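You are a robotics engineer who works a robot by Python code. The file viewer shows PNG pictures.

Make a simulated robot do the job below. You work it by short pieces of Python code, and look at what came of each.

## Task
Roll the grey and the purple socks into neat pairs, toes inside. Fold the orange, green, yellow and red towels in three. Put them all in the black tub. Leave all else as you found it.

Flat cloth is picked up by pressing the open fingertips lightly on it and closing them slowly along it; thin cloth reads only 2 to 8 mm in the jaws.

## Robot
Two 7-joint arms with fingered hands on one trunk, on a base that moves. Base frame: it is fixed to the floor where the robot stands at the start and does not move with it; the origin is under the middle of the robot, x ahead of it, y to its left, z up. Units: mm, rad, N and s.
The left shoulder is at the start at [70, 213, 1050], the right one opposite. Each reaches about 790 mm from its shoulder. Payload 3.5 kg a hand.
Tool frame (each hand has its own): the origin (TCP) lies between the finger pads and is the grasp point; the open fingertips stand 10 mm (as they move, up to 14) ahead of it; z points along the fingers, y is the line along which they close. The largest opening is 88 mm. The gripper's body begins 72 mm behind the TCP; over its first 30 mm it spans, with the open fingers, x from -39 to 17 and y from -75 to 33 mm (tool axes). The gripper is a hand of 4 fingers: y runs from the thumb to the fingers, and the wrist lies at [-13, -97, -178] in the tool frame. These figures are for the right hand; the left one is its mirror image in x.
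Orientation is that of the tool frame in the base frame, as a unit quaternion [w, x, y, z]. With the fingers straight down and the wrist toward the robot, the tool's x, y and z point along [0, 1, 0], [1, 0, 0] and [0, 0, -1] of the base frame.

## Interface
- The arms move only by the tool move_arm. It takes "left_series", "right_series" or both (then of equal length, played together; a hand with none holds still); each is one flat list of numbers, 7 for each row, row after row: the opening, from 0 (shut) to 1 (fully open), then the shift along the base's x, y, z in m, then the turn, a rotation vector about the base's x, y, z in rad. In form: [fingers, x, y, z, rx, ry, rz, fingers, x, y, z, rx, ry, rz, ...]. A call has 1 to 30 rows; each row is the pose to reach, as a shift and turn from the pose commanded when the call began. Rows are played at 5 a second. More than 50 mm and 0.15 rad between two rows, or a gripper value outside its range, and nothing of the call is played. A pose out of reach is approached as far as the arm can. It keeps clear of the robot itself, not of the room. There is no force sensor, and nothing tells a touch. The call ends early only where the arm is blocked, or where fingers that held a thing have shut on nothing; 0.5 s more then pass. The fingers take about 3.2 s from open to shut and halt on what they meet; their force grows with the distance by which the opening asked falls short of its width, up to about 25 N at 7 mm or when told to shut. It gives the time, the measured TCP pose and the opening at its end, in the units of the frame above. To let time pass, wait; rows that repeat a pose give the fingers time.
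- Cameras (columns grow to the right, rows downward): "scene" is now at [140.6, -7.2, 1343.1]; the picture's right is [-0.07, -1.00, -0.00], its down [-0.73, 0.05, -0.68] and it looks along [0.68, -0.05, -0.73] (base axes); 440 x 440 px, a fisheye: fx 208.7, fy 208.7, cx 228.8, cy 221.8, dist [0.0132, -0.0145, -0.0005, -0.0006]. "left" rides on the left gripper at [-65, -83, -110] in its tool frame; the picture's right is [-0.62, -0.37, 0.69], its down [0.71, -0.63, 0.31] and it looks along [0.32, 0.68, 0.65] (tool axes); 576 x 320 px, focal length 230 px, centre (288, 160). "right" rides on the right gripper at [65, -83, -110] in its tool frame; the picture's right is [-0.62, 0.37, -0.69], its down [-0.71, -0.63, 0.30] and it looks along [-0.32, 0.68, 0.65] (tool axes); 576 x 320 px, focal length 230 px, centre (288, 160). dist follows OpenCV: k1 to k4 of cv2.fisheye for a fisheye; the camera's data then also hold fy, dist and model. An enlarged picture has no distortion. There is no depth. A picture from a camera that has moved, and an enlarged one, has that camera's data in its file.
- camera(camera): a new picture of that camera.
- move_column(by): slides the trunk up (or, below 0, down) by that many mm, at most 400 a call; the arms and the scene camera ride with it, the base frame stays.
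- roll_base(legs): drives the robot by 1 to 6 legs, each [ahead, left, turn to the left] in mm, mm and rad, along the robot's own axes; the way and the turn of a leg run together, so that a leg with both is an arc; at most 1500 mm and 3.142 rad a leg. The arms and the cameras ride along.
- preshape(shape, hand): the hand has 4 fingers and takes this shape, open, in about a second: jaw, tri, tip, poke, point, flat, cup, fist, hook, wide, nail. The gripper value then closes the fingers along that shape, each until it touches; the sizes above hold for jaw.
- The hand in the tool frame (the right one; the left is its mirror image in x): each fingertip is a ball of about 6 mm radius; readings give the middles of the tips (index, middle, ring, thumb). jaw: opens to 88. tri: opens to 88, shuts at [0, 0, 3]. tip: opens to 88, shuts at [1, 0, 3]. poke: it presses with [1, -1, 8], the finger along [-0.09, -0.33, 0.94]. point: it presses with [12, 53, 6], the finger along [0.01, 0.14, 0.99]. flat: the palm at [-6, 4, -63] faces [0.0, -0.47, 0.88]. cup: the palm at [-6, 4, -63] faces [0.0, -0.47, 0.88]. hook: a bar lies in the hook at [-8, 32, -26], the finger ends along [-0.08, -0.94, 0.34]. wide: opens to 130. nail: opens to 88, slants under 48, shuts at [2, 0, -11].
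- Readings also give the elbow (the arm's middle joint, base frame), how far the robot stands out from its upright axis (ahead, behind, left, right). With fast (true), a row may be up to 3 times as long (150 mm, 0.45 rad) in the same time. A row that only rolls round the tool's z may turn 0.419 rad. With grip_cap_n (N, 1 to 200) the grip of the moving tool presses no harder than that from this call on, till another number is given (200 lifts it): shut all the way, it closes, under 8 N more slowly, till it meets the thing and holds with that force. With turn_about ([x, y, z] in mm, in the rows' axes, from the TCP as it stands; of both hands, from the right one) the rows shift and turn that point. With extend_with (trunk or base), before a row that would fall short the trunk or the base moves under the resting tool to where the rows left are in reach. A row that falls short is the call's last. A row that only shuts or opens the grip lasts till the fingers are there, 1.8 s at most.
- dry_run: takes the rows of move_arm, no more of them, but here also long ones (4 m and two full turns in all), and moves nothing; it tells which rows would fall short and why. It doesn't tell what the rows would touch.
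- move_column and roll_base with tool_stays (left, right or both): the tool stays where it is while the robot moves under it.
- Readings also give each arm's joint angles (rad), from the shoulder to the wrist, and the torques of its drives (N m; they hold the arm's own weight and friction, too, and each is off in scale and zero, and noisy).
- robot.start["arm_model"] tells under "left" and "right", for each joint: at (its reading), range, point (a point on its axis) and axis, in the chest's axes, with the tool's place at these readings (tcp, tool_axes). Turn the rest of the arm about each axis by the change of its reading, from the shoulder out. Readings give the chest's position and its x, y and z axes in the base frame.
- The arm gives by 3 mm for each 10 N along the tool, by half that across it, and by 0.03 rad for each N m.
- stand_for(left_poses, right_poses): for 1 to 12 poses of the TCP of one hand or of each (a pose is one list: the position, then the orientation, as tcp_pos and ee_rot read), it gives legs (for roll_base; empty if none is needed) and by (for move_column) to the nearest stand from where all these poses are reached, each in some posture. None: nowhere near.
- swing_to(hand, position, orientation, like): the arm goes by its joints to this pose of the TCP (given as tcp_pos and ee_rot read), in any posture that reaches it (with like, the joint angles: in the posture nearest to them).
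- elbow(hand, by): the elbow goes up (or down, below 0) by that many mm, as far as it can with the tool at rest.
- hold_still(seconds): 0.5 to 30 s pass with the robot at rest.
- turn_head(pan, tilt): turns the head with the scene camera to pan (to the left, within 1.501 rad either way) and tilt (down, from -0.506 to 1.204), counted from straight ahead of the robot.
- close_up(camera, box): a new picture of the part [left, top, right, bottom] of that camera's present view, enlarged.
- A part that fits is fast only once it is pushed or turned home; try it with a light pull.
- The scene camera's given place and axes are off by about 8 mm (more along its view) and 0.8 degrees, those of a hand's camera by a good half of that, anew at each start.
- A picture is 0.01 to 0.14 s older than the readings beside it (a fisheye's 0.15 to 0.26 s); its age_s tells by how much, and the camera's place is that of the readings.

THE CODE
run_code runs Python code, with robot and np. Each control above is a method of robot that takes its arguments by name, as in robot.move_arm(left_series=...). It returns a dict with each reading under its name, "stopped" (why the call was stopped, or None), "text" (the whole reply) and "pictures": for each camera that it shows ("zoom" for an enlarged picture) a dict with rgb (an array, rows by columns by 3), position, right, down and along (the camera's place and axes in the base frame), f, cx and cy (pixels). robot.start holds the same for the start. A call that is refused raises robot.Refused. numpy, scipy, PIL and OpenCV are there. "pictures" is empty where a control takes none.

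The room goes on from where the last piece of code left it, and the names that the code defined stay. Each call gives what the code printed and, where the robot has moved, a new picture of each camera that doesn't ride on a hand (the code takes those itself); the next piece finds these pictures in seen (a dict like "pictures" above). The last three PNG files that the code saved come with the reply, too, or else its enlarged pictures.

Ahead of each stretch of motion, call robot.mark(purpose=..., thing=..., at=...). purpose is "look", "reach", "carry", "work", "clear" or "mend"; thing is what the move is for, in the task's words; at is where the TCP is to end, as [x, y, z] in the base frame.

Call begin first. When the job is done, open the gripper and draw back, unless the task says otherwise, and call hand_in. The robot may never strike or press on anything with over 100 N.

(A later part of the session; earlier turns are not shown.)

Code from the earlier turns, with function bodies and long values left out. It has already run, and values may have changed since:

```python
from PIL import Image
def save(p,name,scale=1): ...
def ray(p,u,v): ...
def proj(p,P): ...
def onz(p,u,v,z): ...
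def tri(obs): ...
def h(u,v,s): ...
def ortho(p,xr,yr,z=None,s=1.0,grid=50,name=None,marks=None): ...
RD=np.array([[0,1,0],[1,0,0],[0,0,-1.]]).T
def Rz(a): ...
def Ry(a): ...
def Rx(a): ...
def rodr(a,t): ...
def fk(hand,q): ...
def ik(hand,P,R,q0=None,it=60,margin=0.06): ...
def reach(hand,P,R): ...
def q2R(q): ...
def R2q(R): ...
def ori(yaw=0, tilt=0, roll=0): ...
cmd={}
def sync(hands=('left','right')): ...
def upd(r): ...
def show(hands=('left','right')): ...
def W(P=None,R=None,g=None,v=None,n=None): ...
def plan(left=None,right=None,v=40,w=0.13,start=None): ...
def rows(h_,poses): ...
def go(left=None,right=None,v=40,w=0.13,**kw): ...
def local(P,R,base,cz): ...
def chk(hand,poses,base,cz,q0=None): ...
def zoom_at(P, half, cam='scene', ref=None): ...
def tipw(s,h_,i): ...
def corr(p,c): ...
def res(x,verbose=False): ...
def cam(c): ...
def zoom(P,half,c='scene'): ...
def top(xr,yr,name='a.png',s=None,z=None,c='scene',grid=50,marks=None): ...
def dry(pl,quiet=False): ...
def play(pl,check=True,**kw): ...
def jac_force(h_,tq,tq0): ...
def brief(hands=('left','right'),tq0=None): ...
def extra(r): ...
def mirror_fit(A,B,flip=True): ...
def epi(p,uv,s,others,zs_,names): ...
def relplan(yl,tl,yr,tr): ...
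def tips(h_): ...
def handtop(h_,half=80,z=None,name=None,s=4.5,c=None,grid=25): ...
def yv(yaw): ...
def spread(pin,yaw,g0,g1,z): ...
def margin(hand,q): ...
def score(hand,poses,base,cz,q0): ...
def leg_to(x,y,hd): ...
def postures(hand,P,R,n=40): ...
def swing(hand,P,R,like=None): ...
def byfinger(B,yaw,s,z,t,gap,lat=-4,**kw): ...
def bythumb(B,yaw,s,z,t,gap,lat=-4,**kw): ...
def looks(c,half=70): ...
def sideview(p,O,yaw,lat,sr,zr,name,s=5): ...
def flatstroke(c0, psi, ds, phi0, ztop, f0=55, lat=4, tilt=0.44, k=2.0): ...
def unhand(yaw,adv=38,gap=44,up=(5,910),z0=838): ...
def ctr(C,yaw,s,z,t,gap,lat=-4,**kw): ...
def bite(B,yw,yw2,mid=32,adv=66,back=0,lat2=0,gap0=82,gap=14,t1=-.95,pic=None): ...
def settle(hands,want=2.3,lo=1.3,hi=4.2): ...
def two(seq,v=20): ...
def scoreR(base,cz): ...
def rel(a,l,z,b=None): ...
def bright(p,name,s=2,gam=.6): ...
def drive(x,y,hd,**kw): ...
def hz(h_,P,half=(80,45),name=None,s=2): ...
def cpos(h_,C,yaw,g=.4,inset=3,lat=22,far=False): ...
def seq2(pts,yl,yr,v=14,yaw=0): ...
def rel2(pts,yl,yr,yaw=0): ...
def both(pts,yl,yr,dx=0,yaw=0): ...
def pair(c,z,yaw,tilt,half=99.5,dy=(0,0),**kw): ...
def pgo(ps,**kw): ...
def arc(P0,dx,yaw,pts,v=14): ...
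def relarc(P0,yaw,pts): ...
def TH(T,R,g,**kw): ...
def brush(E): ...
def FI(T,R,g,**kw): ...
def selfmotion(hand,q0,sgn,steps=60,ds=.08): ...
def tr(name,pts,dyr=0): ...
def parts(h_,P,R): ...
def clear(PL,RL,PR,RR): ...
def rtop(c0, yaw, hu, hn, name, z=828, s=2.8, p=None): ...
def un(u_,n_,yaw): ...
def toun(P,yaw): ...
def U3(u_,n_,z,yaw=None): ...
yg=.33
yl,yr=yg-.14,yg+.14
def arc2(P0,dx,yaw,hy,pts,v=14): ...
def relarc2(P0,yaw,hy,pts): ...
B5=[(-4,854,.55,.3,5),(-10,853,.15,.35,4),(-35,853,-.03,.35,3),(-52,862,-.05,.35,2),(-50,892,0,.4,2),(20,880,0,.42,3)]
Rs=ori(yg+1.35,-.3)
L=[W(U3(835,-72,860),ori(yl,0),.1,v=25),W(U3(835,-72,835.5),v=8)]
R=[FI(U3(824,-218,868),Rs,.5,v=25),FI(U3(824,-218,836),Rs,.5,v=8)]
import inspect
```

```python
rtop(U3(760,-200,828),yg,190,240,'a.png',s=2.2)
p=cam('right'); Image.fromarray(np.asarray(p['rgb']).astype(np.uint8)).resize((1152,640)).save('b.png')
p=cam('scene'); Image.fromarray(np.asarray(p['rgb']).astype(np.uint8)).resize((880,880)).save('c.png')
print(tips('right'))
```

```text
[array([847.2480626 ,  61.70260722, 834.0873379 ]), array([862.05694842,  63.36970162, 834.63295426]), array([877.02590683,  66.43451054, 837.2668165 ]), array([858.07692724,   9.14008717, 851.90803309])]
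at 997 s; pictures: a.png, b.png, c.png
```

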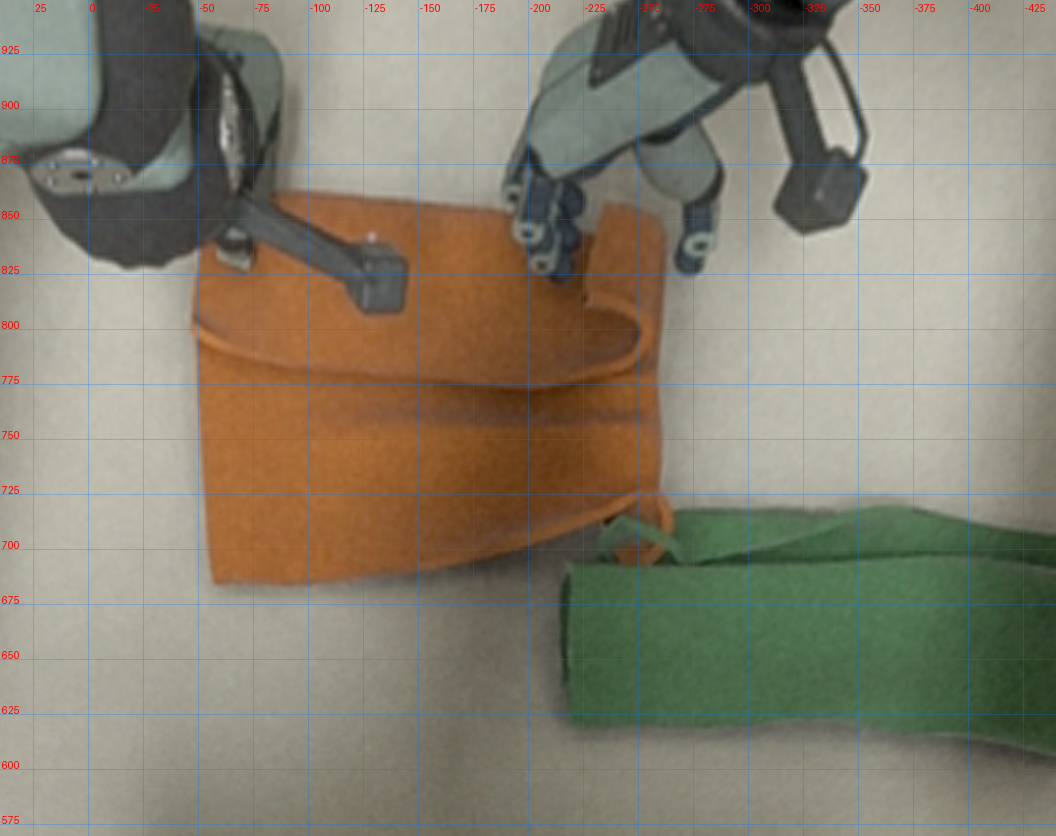

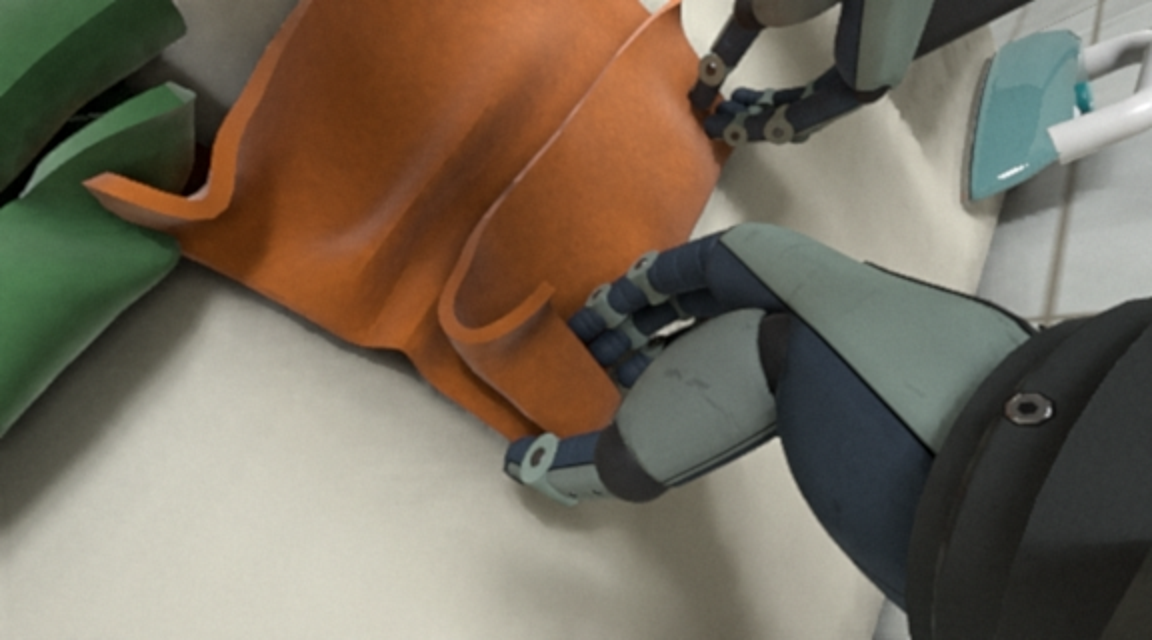

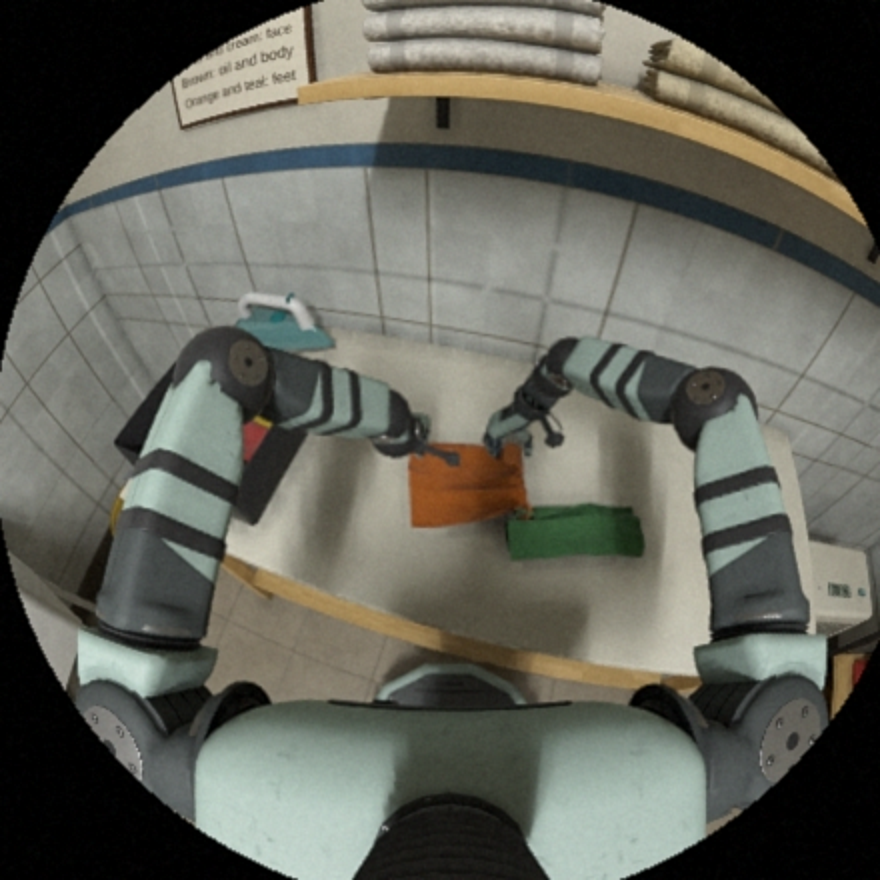

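```python
robot.mark(purpose="mend",thing="orange towel",at=list(map(float,U3(824,-325,880))))
go(right=[FI(U3(824,-240,837),Rs,.5,v=8),FI(U3(824,-262,839),Rs,.5,v=8),FI(U3(824,-285,837),Rs,.5,v=8),FI(U3(824,-305,838),Rs,.5,v=10),FI(U3(824,-320,865),Rs,.5,v=15)])
brief()
rtop(U3(760,-200,828),yg,190,240,'a.png',s=2.2)
p=cam('right'); Image.fromarray(np.asarray(p['rgb']).astype(np.uint8)).resize((1152,640)).save('b.png')
```

```text
left cmd z 835.5 err [2.1 0.5 0.9] w 4.6 tips z [2.8 3.1 1.4 1.9] y [ 4.3  7.1  1.8 -6.4] 
right cmd z 876.1 err [ 2.6  1.2 -2.2] w 43.4 tips z [3.3 3.6 0.2 2.2] y [ 27.9  27.   27.9 -28.3]
at 1000 s; pictures: scene, a.png, b.png
```

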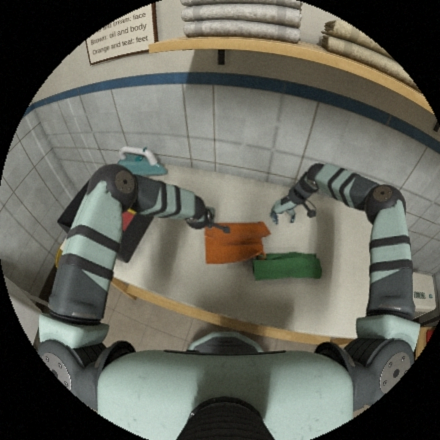

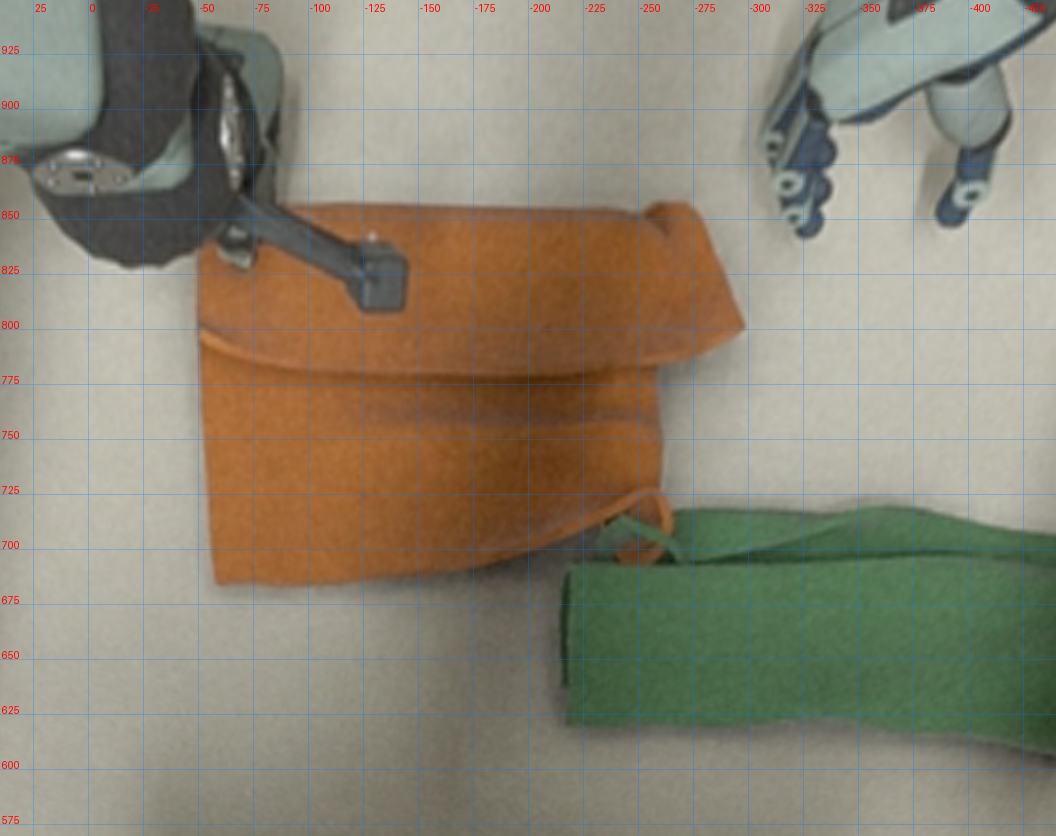

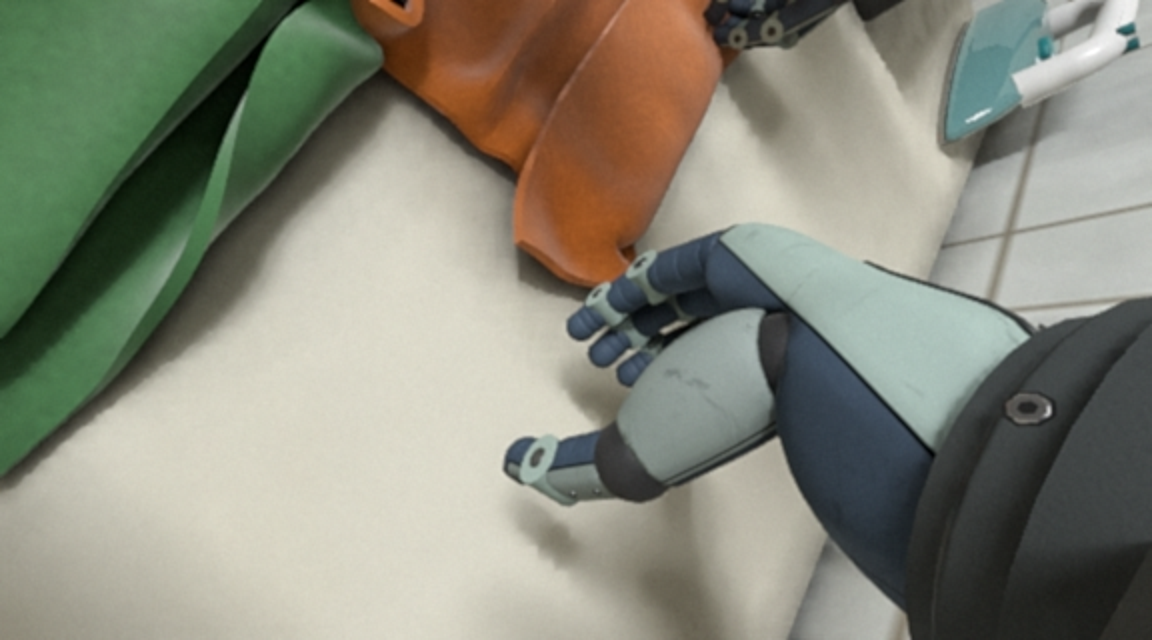

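```python
p=robot.close_up(camera='right',box=[140,0,380,160])['pictures']['zoom']; Image.fromarray(np.asarray(p['rgb']).astype(np.uint8)).resize((1080,720)).save('a.png')
rtop(U3(770,-240,828),yg,110,110,'b.png',s=4.5)
p=cam('left'); Image.fromarray(np.asarray(p['rgb']).astype(np.uint8)).resize((1152,640)).save('c.png')
```

```text
at 1000 s; pictures: a.png, b.png, c.png
```

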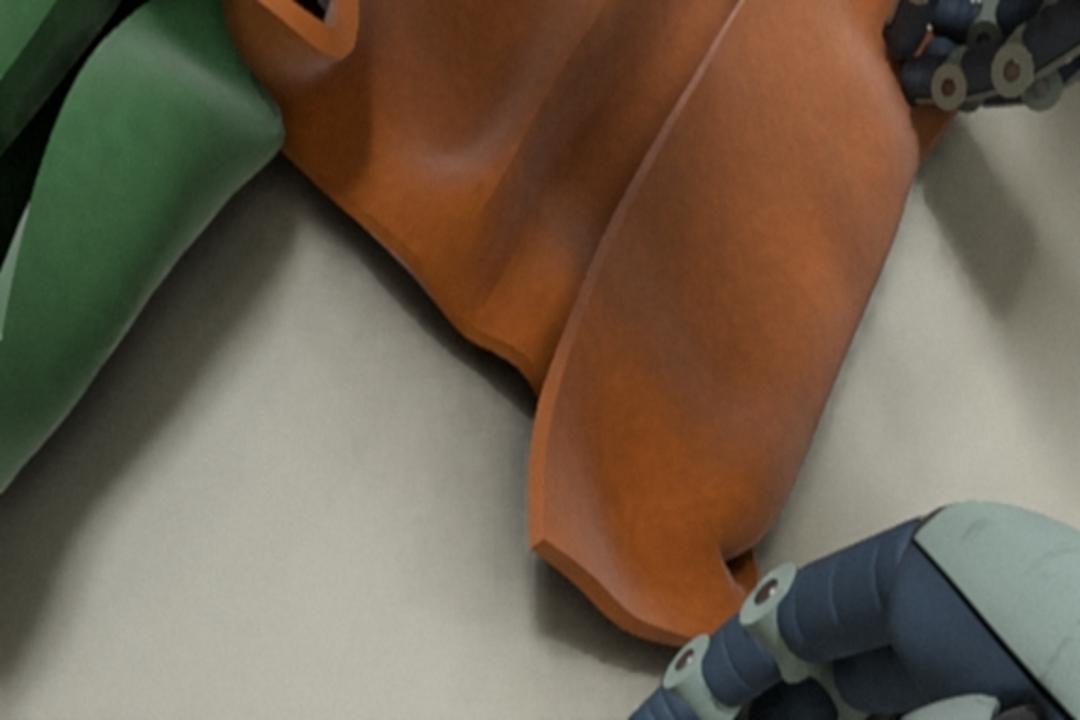

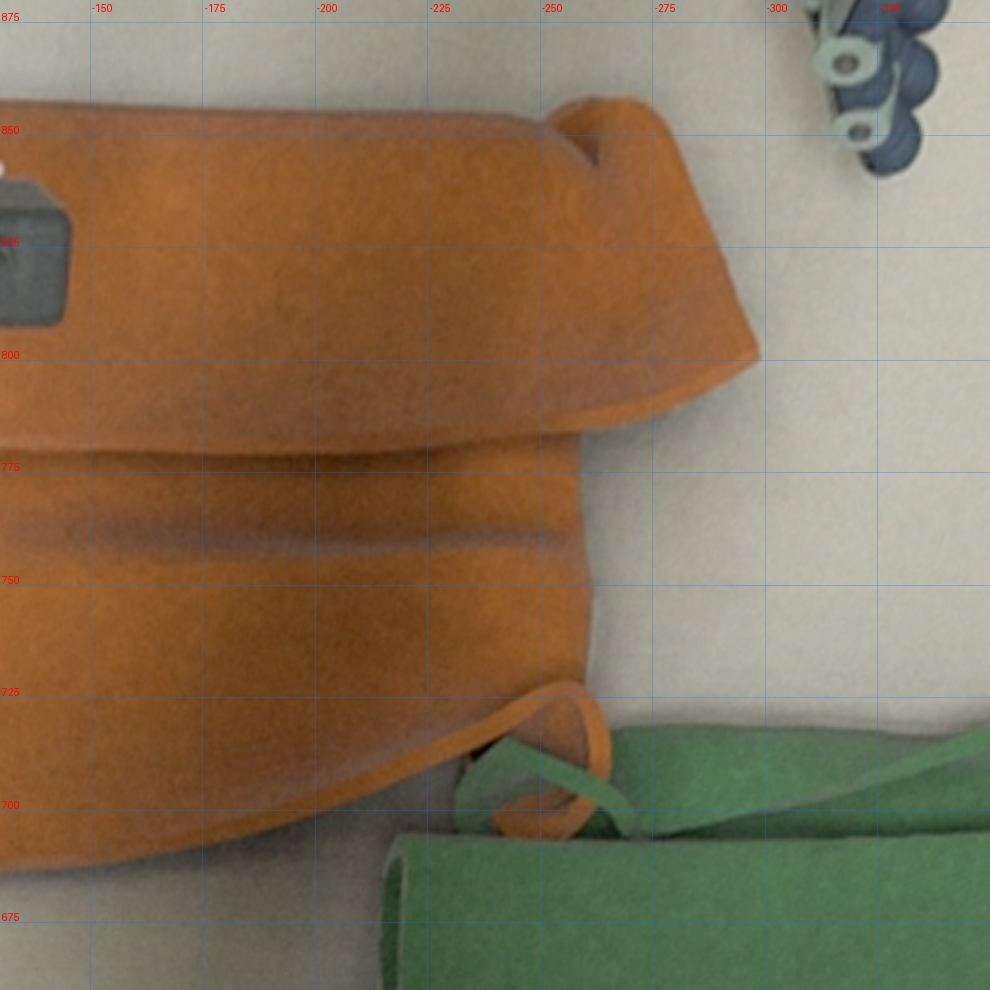

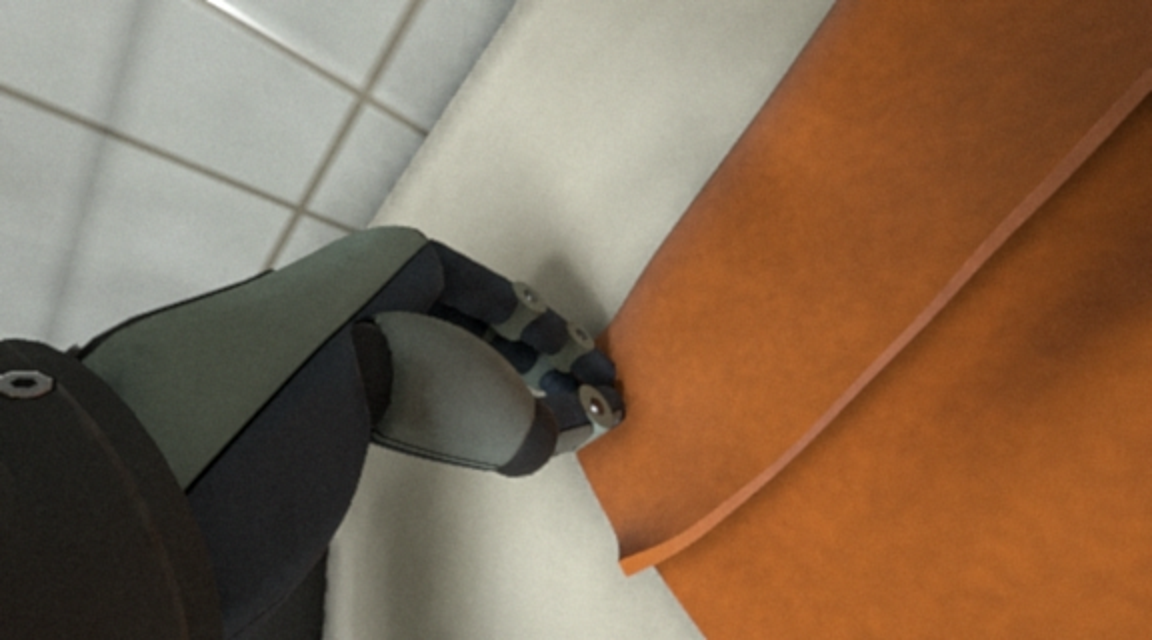

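```python
for dy in [.14,.2,.25,.3,.35]:
    RL=ori(yg-dy,-.13); RR=ori(yg+dy,-.13)
    out=[]
    for nl,nr in [(-75,-210),(-72,-215),(-70,-220)]:
        PL=U3(840,nl,831); PR=U3(840,nr,831)
        RL2=Rz(yg)@Ry(-.65)@Rz(-dy)@RD; RR2=Rz(yg)@Ry(-.65)@Rz(dy)@RD
        out.append((clear(PL,RL,PR,RR),clear(PL,RL2,PR,RR2)))
    print(dy,out)
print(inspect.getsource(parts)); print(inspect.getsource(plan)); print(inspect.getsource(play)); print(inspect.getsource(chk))
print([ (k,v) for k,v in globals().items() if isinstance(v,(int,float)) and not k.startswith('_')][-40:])
```

```text
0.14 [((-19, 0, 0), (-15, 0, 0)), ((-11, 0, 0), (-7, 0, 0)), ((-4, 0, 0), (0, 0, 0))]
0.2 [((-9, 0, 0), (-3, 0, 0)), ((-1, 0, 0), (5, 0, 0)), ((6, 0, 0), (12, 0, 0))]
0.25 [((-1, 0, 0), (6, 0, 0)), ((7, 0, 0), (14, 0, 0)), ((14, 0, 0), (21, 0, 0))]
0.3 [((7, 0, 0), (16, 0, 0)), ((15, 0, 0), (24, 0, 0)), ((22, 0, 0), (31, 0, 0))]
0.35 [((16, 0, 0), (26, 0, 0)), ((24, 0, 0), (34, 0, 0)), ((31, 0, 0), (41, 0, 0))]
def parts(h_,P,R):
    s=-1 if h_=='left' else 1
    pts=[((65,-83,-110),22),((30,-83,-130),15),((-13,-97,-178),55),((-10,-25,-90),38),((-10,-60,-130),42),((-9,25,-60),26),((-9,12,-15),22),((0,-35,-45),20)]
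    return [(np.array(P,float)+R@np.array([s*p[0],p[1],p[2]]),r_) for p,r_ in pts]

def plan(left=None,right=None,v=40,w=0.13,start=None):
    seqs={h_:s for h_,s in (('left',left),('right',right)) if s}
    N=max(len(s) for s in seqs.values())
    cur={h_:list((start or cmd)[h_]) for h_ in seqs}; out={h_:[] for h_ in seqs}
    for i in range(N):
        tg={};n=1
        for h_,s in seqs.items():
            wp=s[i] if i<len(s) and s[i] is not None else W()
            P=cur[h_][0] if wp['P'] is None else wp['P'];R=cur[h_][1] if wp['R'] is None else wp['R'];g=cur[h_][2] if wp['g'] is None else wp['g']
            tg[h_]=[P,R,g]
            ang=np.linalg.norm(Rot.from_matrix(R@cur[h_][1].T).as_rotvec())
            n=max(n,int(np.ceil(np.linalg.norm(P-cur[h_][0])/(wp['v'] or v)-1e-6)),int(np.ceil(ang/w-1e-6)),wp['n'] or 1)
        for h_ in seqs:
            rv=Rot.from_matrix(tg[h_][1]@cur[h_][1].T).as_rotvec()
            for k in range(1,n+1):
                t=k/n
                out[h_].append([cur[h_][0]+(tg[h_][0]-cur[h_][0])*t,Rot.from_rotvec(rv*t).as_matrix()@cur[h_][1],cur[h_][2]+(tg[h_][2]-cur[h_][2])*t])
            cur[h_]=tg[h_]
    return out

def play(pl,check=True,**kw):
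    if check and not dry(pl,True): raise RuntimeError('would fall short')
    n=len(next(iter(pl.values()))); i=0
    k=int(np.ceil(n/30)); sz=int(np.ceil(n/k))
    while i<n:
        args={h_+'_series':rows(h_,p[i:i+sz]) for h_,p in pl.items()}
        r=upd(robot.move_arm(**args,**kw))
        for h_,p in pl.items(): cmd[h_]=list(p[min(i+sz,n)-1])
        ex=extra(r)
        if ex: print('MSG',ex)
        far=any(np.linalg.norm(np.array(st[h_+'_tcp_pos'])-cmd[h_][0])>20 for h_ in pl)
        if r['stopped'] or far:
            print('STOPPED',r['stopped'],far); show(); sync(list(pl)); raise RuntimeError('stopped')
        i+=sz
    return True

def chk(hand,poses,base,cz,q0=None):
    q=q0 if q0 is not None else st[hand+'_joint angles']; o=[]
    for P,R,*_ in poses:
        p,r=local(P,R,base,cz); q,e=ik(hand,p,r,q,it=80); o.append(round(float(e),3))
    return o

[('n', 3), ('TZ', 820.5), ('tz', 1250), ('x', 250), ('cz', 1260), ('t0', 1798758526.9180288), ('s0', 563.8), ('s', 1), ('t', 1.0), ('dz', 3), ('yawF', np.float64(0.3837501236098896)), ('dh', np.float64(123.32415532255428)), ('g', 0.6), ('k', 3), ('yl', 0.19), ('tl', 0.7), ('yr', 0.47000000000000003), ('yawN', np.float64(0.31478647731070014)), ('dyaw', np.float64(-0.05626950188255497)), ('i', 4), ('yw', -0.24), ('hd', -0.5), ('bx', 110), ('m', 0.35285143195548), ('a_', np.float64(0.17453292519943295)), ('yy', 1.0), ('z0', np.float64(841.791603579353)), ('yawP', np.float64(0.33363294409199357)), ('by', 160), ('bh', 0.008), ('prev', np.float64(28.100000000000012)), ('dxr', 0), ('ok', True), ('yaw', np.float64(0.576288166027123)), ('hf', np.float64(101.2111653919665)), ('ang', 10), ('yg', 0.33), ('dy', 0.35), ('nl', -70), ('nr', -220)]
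at 1000 s; pictures: none, as the robot has not moved
```

```python
dy=.3; RLp=ori(yg-dy,-.13); RRp=ori(yg+dy,-.13)
robot.mark(purpose="reach",thing="orange towel",at=list(map(float,U3(840,-215,831))))
L=[W(cmd['left'][0]+[0,0,18],None,.15,v=12),FI(U3(869,-80,858),RLp,.45),FI(U3(869,-80,846),RLp,.45,v=10)]
Rr=[W(cmd['right'][0]+[0,0,12]+U3(0,15,0),ori(yg+1.15,-.27),.5),FI(U3(866,-210,866),RRp,.45),FI(U3(866,-208,846),RRp,.45,v=10)]
pl=plan(L,Rr)
print(min(clear(a[0],a[1],b[0],b[1]) for a,b in zip(pl['left'],pl['right'])))
play(pl); brief()
rtop(U3(780,-170,828),yg,130,170,'a.png',s=3)
def hp(c,name): 
    p=cam(c); Image.fromarray(np.asarray(p['rgb']).astype(np.uint8)).resize((1152,640)).save(name); return p
pL=hp('left','b.png'); pR=hp('right','c.png')
print([np.round(toun(t,yg),1) for t in tips('left')],[np.round(toun(t,yg),1) for t in tips('right')])
```

```text
(15, 0, 0)
left cmd z 852.3 err [ 1.   0.7 -1.1] w 37.9 tips z [3.7 2.8 0.4 2.3] y [ 25.3  24.5  26.  -25.9] 
right cmd z 852.3 err [ 1.9  0.7 -2.1] w 39.8 tips z [ 2.8  4.4 -0.4  2.1] y [ 25.   26.4  26.5 -26.6] 
[array([868.2, -84.3]), array([872. , -69.5]), array([877.9, -56.3]), array([821.4, -64.5])] [array([ 865.6, -202.9]), array([ 871. , -216.1]), array([ 875.8, -229.3]), array([ 818.6, -223.5])]
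at 1004 s; pictures: scene, a.png, b.png, c.png
```

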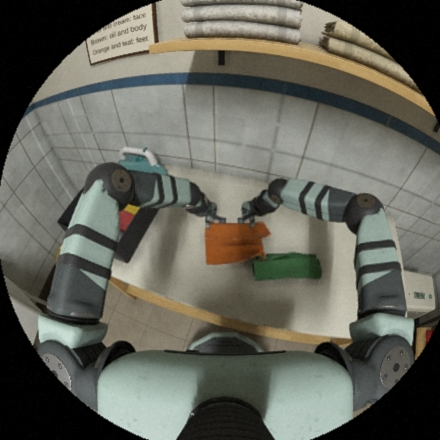

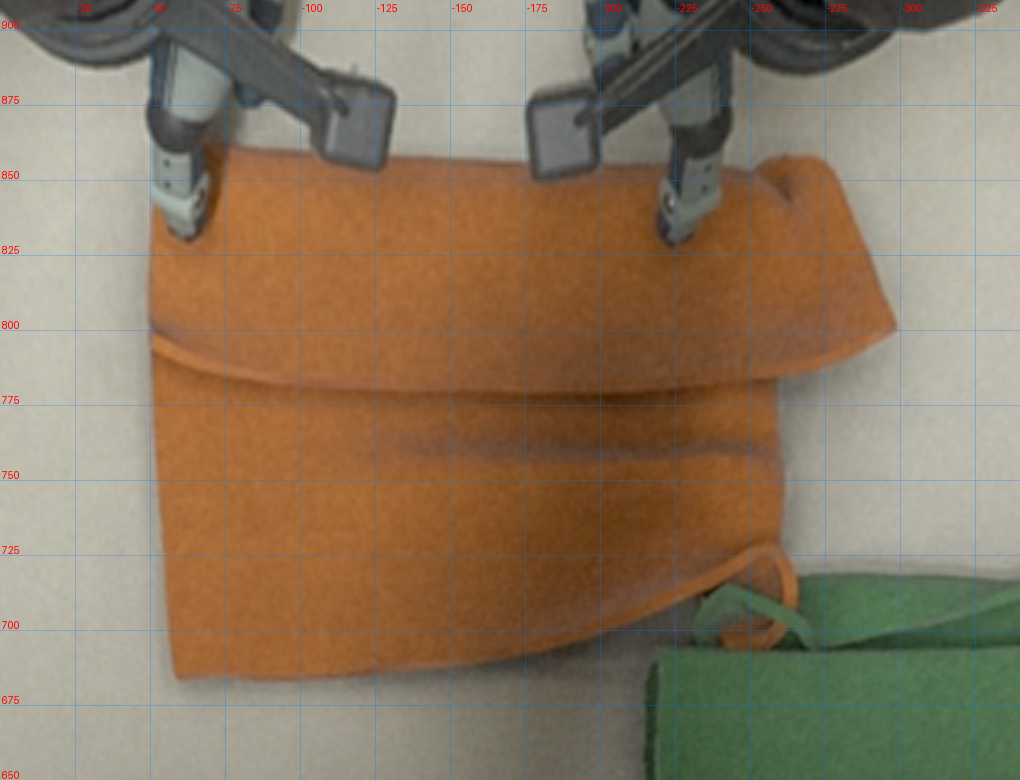

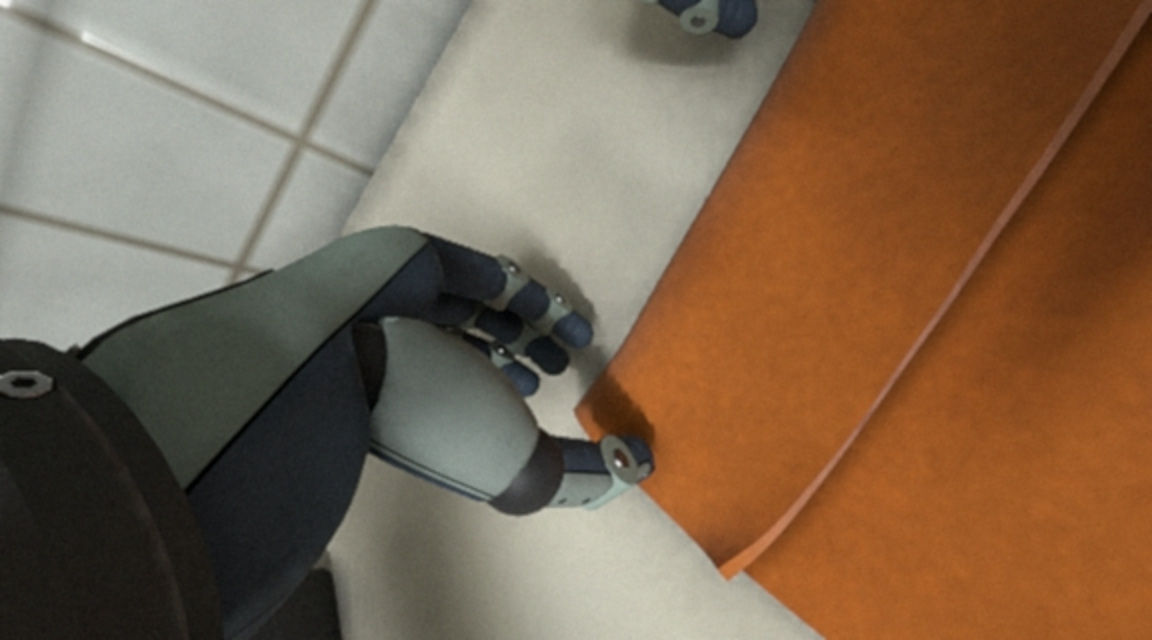

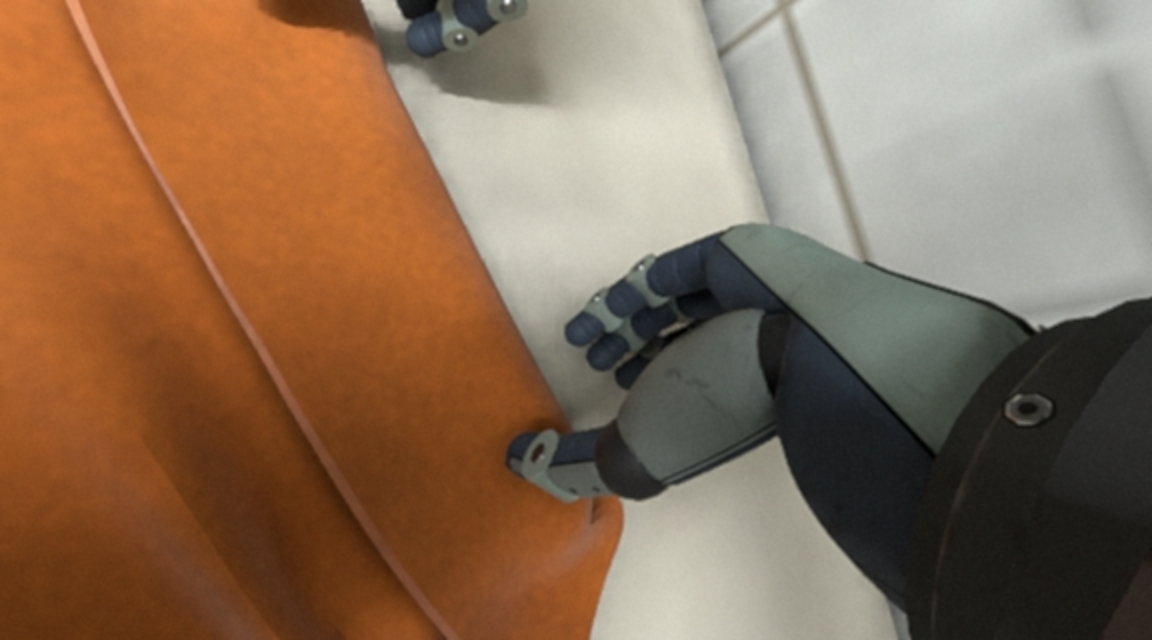

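```python
for nm,p,pts in [('L',pL,[(575,410),(620,355),(700,215),(728,578)]),('R',pR,[(560,405),(520,310),(455,205),(385,65)])]:
    print(nm,[np.round(toun(onz(p,a/2,b/2,827),yg),1) for a,b in pts])
print([np.round(t[2],1) for t in tips('left')],[np.round(t[2],1) for t in tips('right')])
```

```text
L [array([867.6, -55.1]), array([861. , -83.3]), array([ 858.8, -141.1]), array([792.2, -47.3])]
R [array([ 857.4, -226.4]), array([ 862.1, -186.7]), array([ 858.7, -141.6]), array([860.9, -88.3])]
[np.float64(844.3), np.float64(845.2), np.float64(847.3), np.float64(852.3)] [np.float64(844.1), np.float64(842.4), np.float64(847.2), np.float64(851.6)]
at 1004 s; pictures: none, as the robot has not moved
```

```python
go([FI(U3(873,-84,833),RLp,.45,v=10),FI(U3(873,-84,825.5),RLp,.45,v=6)],[FI(U3(869,-207,833),RRp,.45,v=10),FI(U3(869,-207,826.5),RRp,.45,v=6)])
brief()
print([np.round(t[2],1) for t in tips('left')],[np.round(t[2],1) for t in tips('right')])
pL=hp('left','b.png'); pR=hp('right','c.png')
```

```text
left cmd z 831.8 err [2.8 0.1 2.7] w 38.7 tips z [3.2 2.8 0.4 1.5] y [ 24.2  24.5  26.  -27. ] 
right cmd z 832.8 err [ 1.8  1.1 -0. ] w 39.6 tips z [ 2.8  3.5 -0.4  1.3] y [ 25.   25.   26.5 -26.8] 
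[np.float64(828.4), np.float64(828.7), np.float64(830.8), np.float64(836.3)] [np.float64(826.8), np.float64(826.2), np.float64(829.9), np.float64(834.9)]
at 1005 s; pictures: scene, b.png, c.png
```

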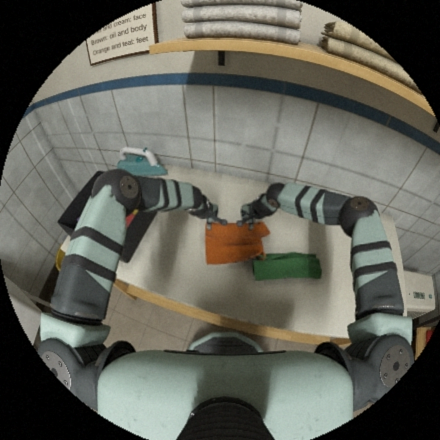

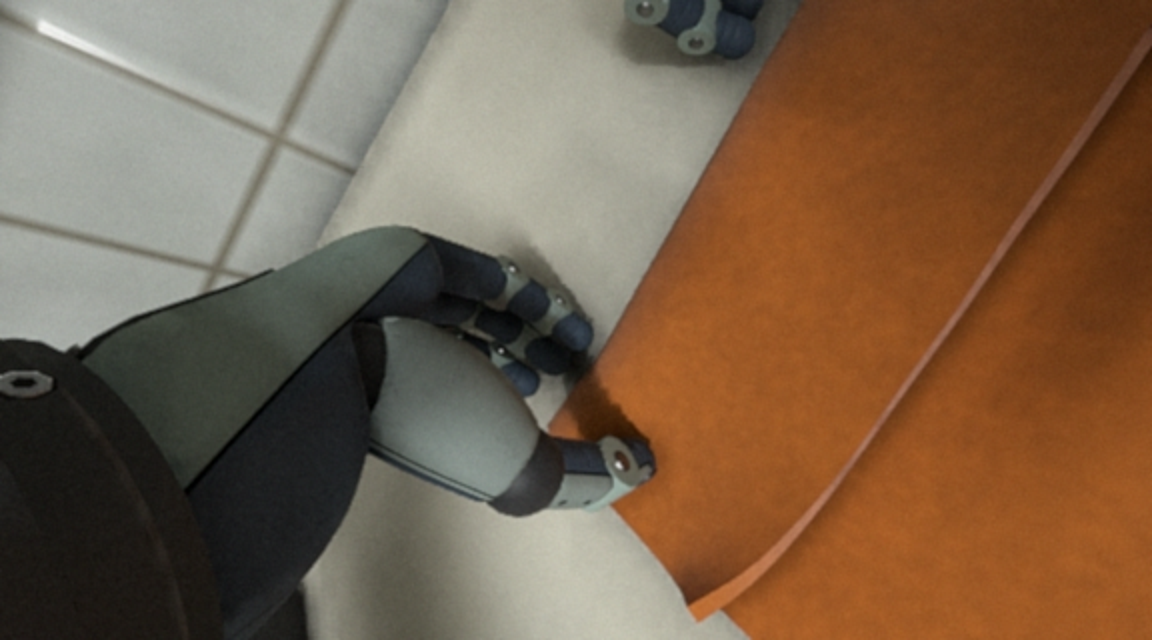

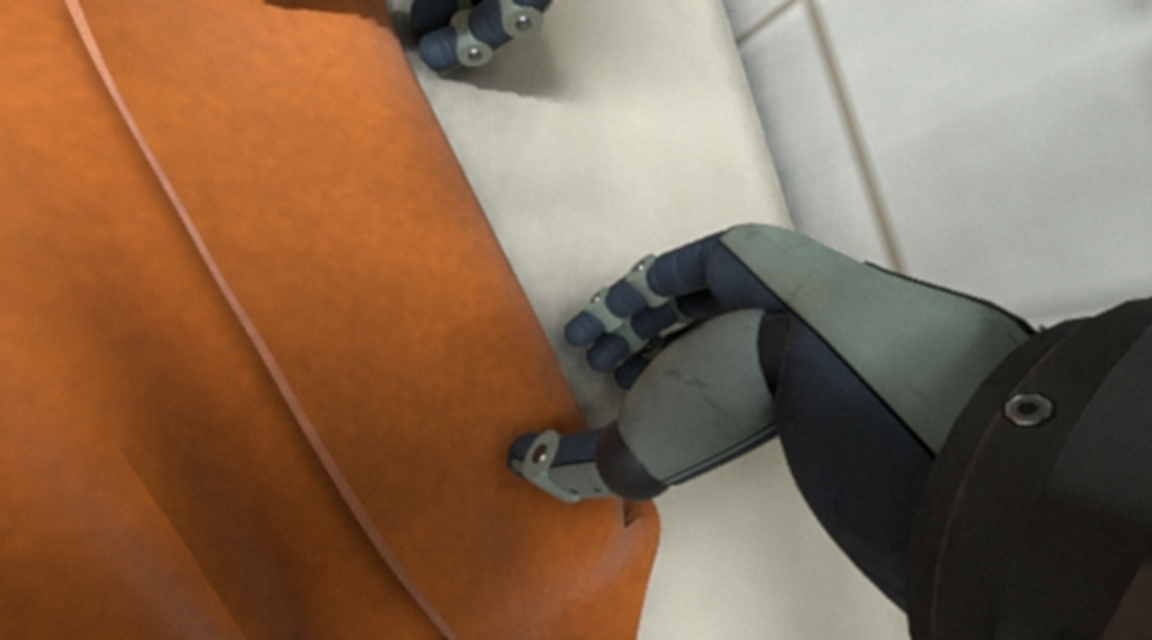

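```python
PL0=cmd['left'][0]-11*yv(yg-dy)+[0,0,-.5]; PR0=cmd['right'][0]-11*yv(yg+dy)+[0,0,-1]
go([W(PL0,None,0,n=8),W(n=3)],[W(PR0,None,0,n=8),W(n=3)],grip_cap_n=12)
brief()
pL=hp('left','b.png'); pR=hp('right','c.png')
print(toun(PL0,yg),toun(PR0,yg))
```

```text
left cmd z 831.3 err [ 3.4 -0.6  2.1] w 10.0 tips z [3.4 2.4 0.1 0. ] y [ 9.8 10.2  6.4 -4.9] 
right cmd z 831.8 err [1.9 2.7 0.9] w 12.3 tips z [ 3.4  3.2  1.  -0.3] y [12.4 11.   6.8 -5.3] 
[838.4 -73.3] [ 834.4 -217.7]
at 1008 s; pictures: scene, b.png, c.png
```

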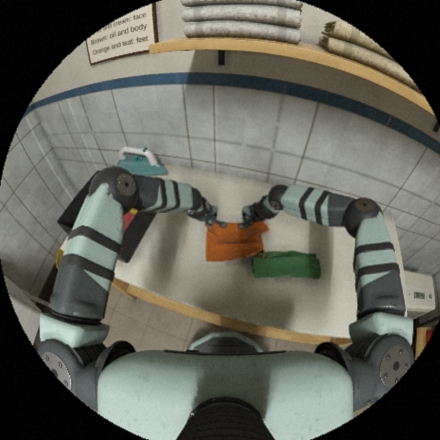

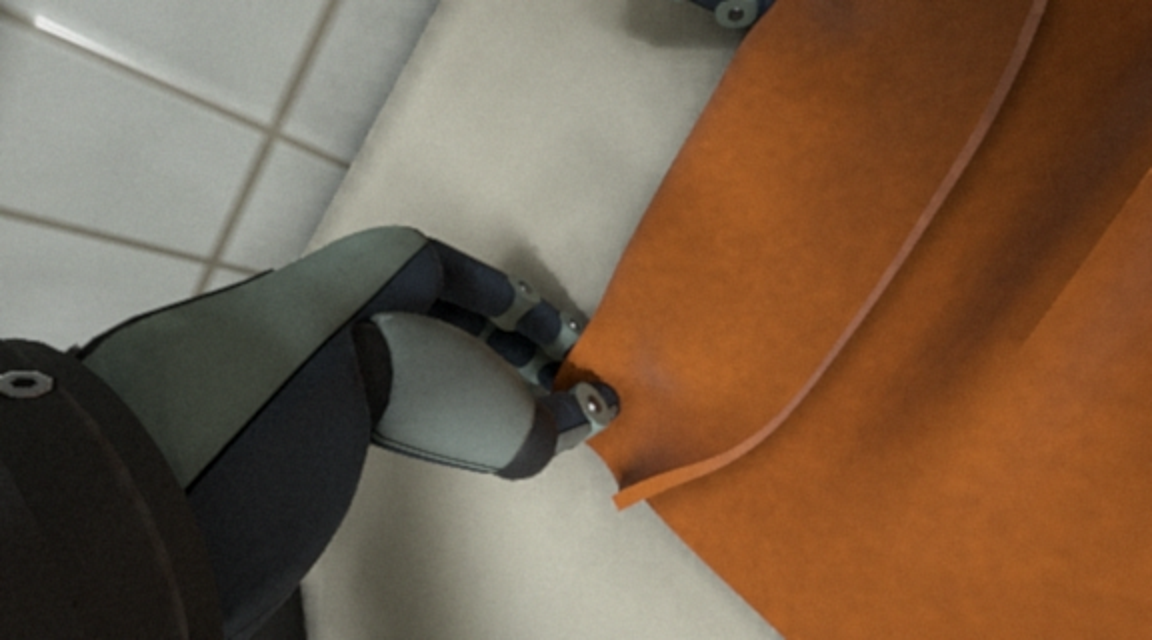

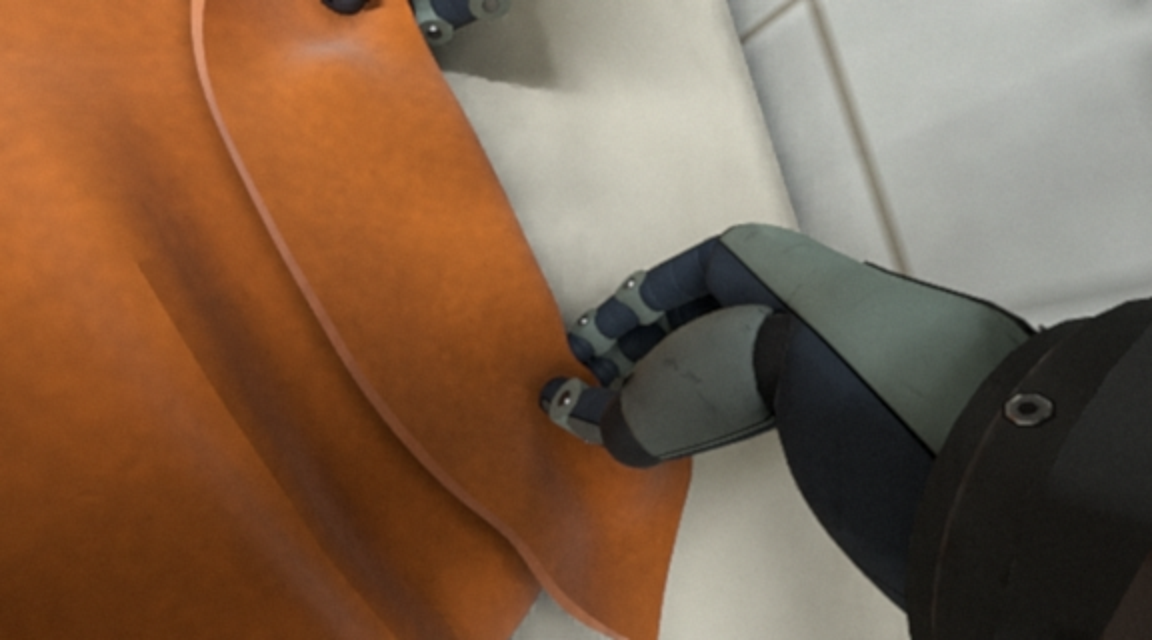

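```python
robot.mark(purpose="work",thing="orange towel",at=list(map(float,U3(722,-218,855))))
dxL=722-838.4; dxR=724-834.4
pts=[(.04,848,-.05),(.2,880,.12),(.4,893,.27)]
go(arc2(PL0,dxL,yg,yg-dy,pts),arc2(PR0,dxR,yg,yg+dy,pts))
brief()
rtop(U3(780,-170,828),yg,130,170,'a.png',s=3)
pL=hp('left','b.png'); pR=hp('right','c.png')
```

```text
left cmd z 893.0 err [ 1.2  0.5 -0.4] w 7.6 tips z [ 3.5  3.1  1.  -0.3] y [10.6  8.1  3.8 -3.7] 
right cmd z 893.0 err [ 1.4  1.  -1.3] w 9.2 tips z [ 3.7  3.   0.7 -1. ] y [10.5  9.8  4.3 -3.8]
at 1011 s; pictures: scene, a.png, b.png, c.png
```

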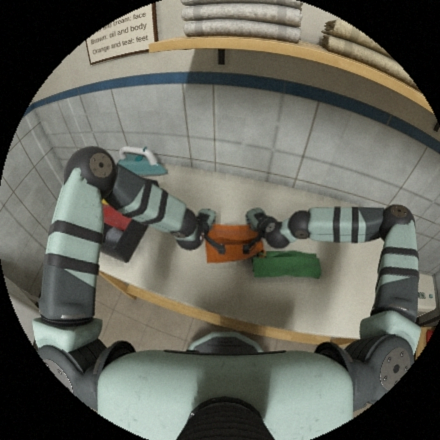

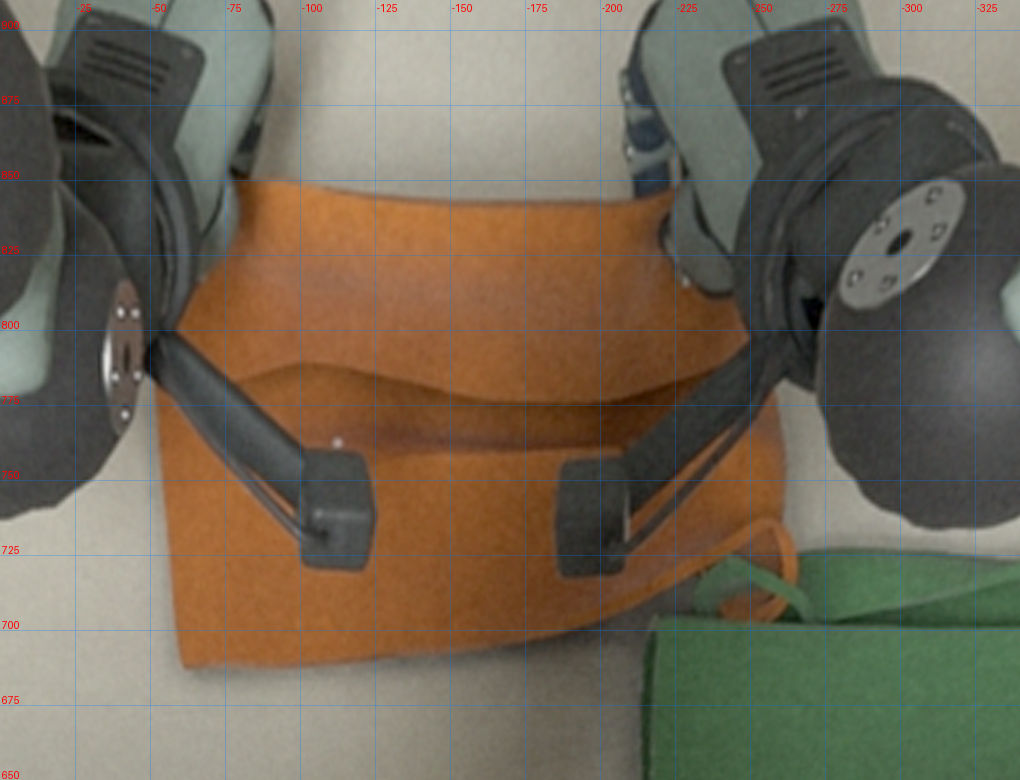

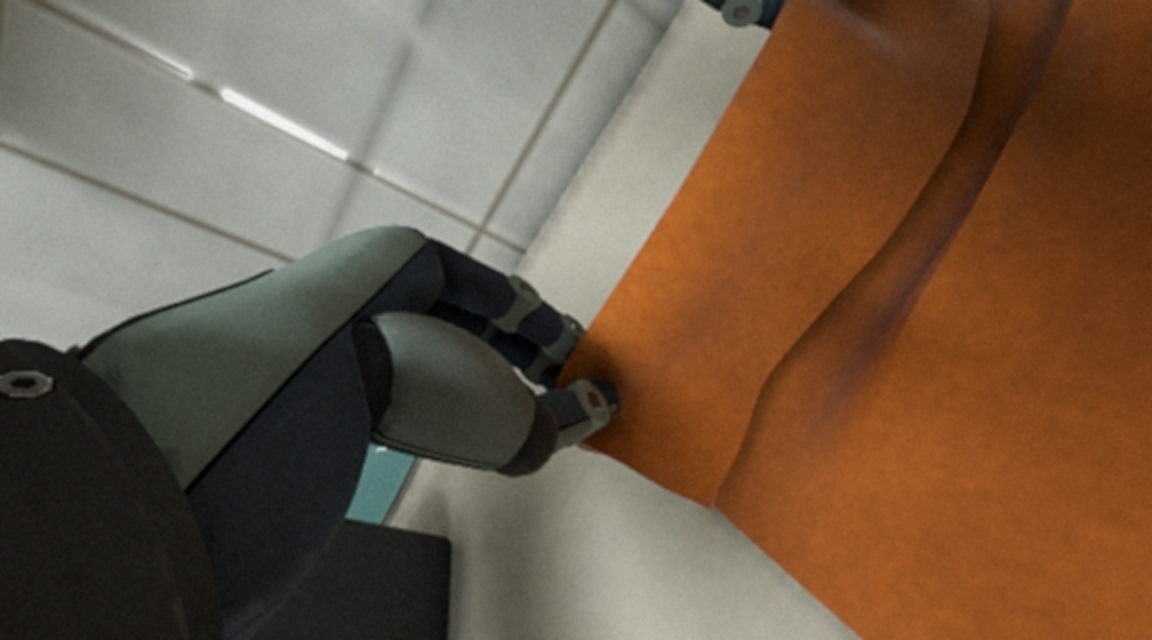

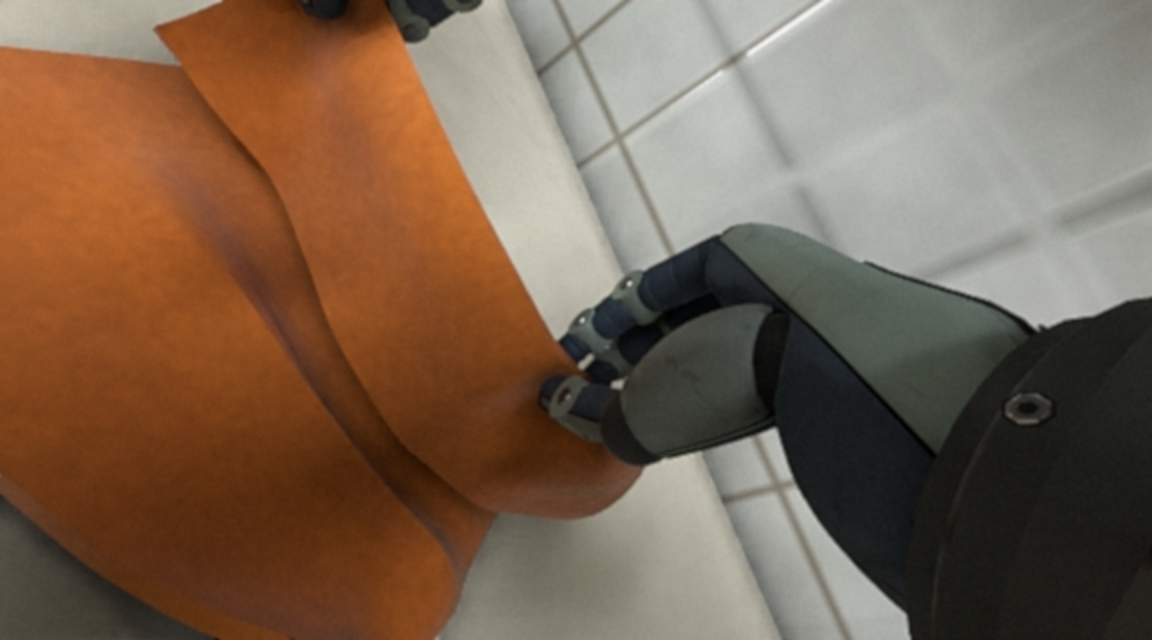

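```python
pts=[(.58,892,.38),(.82,878,.53),(1,860,.63)]
go(arc2(PL0,dxL,yg,yg-dy,pts),arc2(PR0,dxR,yg,yg+dy,pts))
brief()
rtop(U3(760,-170,828),yg,130,170,'a.png',s=3)
pL=hp('left','b.png'); pR=hp('right','c.png')
```

```text
left cmd z 860.0 err [ 1.3 -0.5 -0.4] w 7.6 tips z [ 3.5  3.1  1.  -0.3] y [10.6  8.1  3.8 -3.7] 
right cmd z 860.0 err [ 1.8  1.  -2. ] w 9.2 tips z [ 3.7  3.   0.7 -1. ] y [10.5  9.8  4.3 -3.8]
at 1013 s; pictures: scene, a.png, b.png, c.png
```

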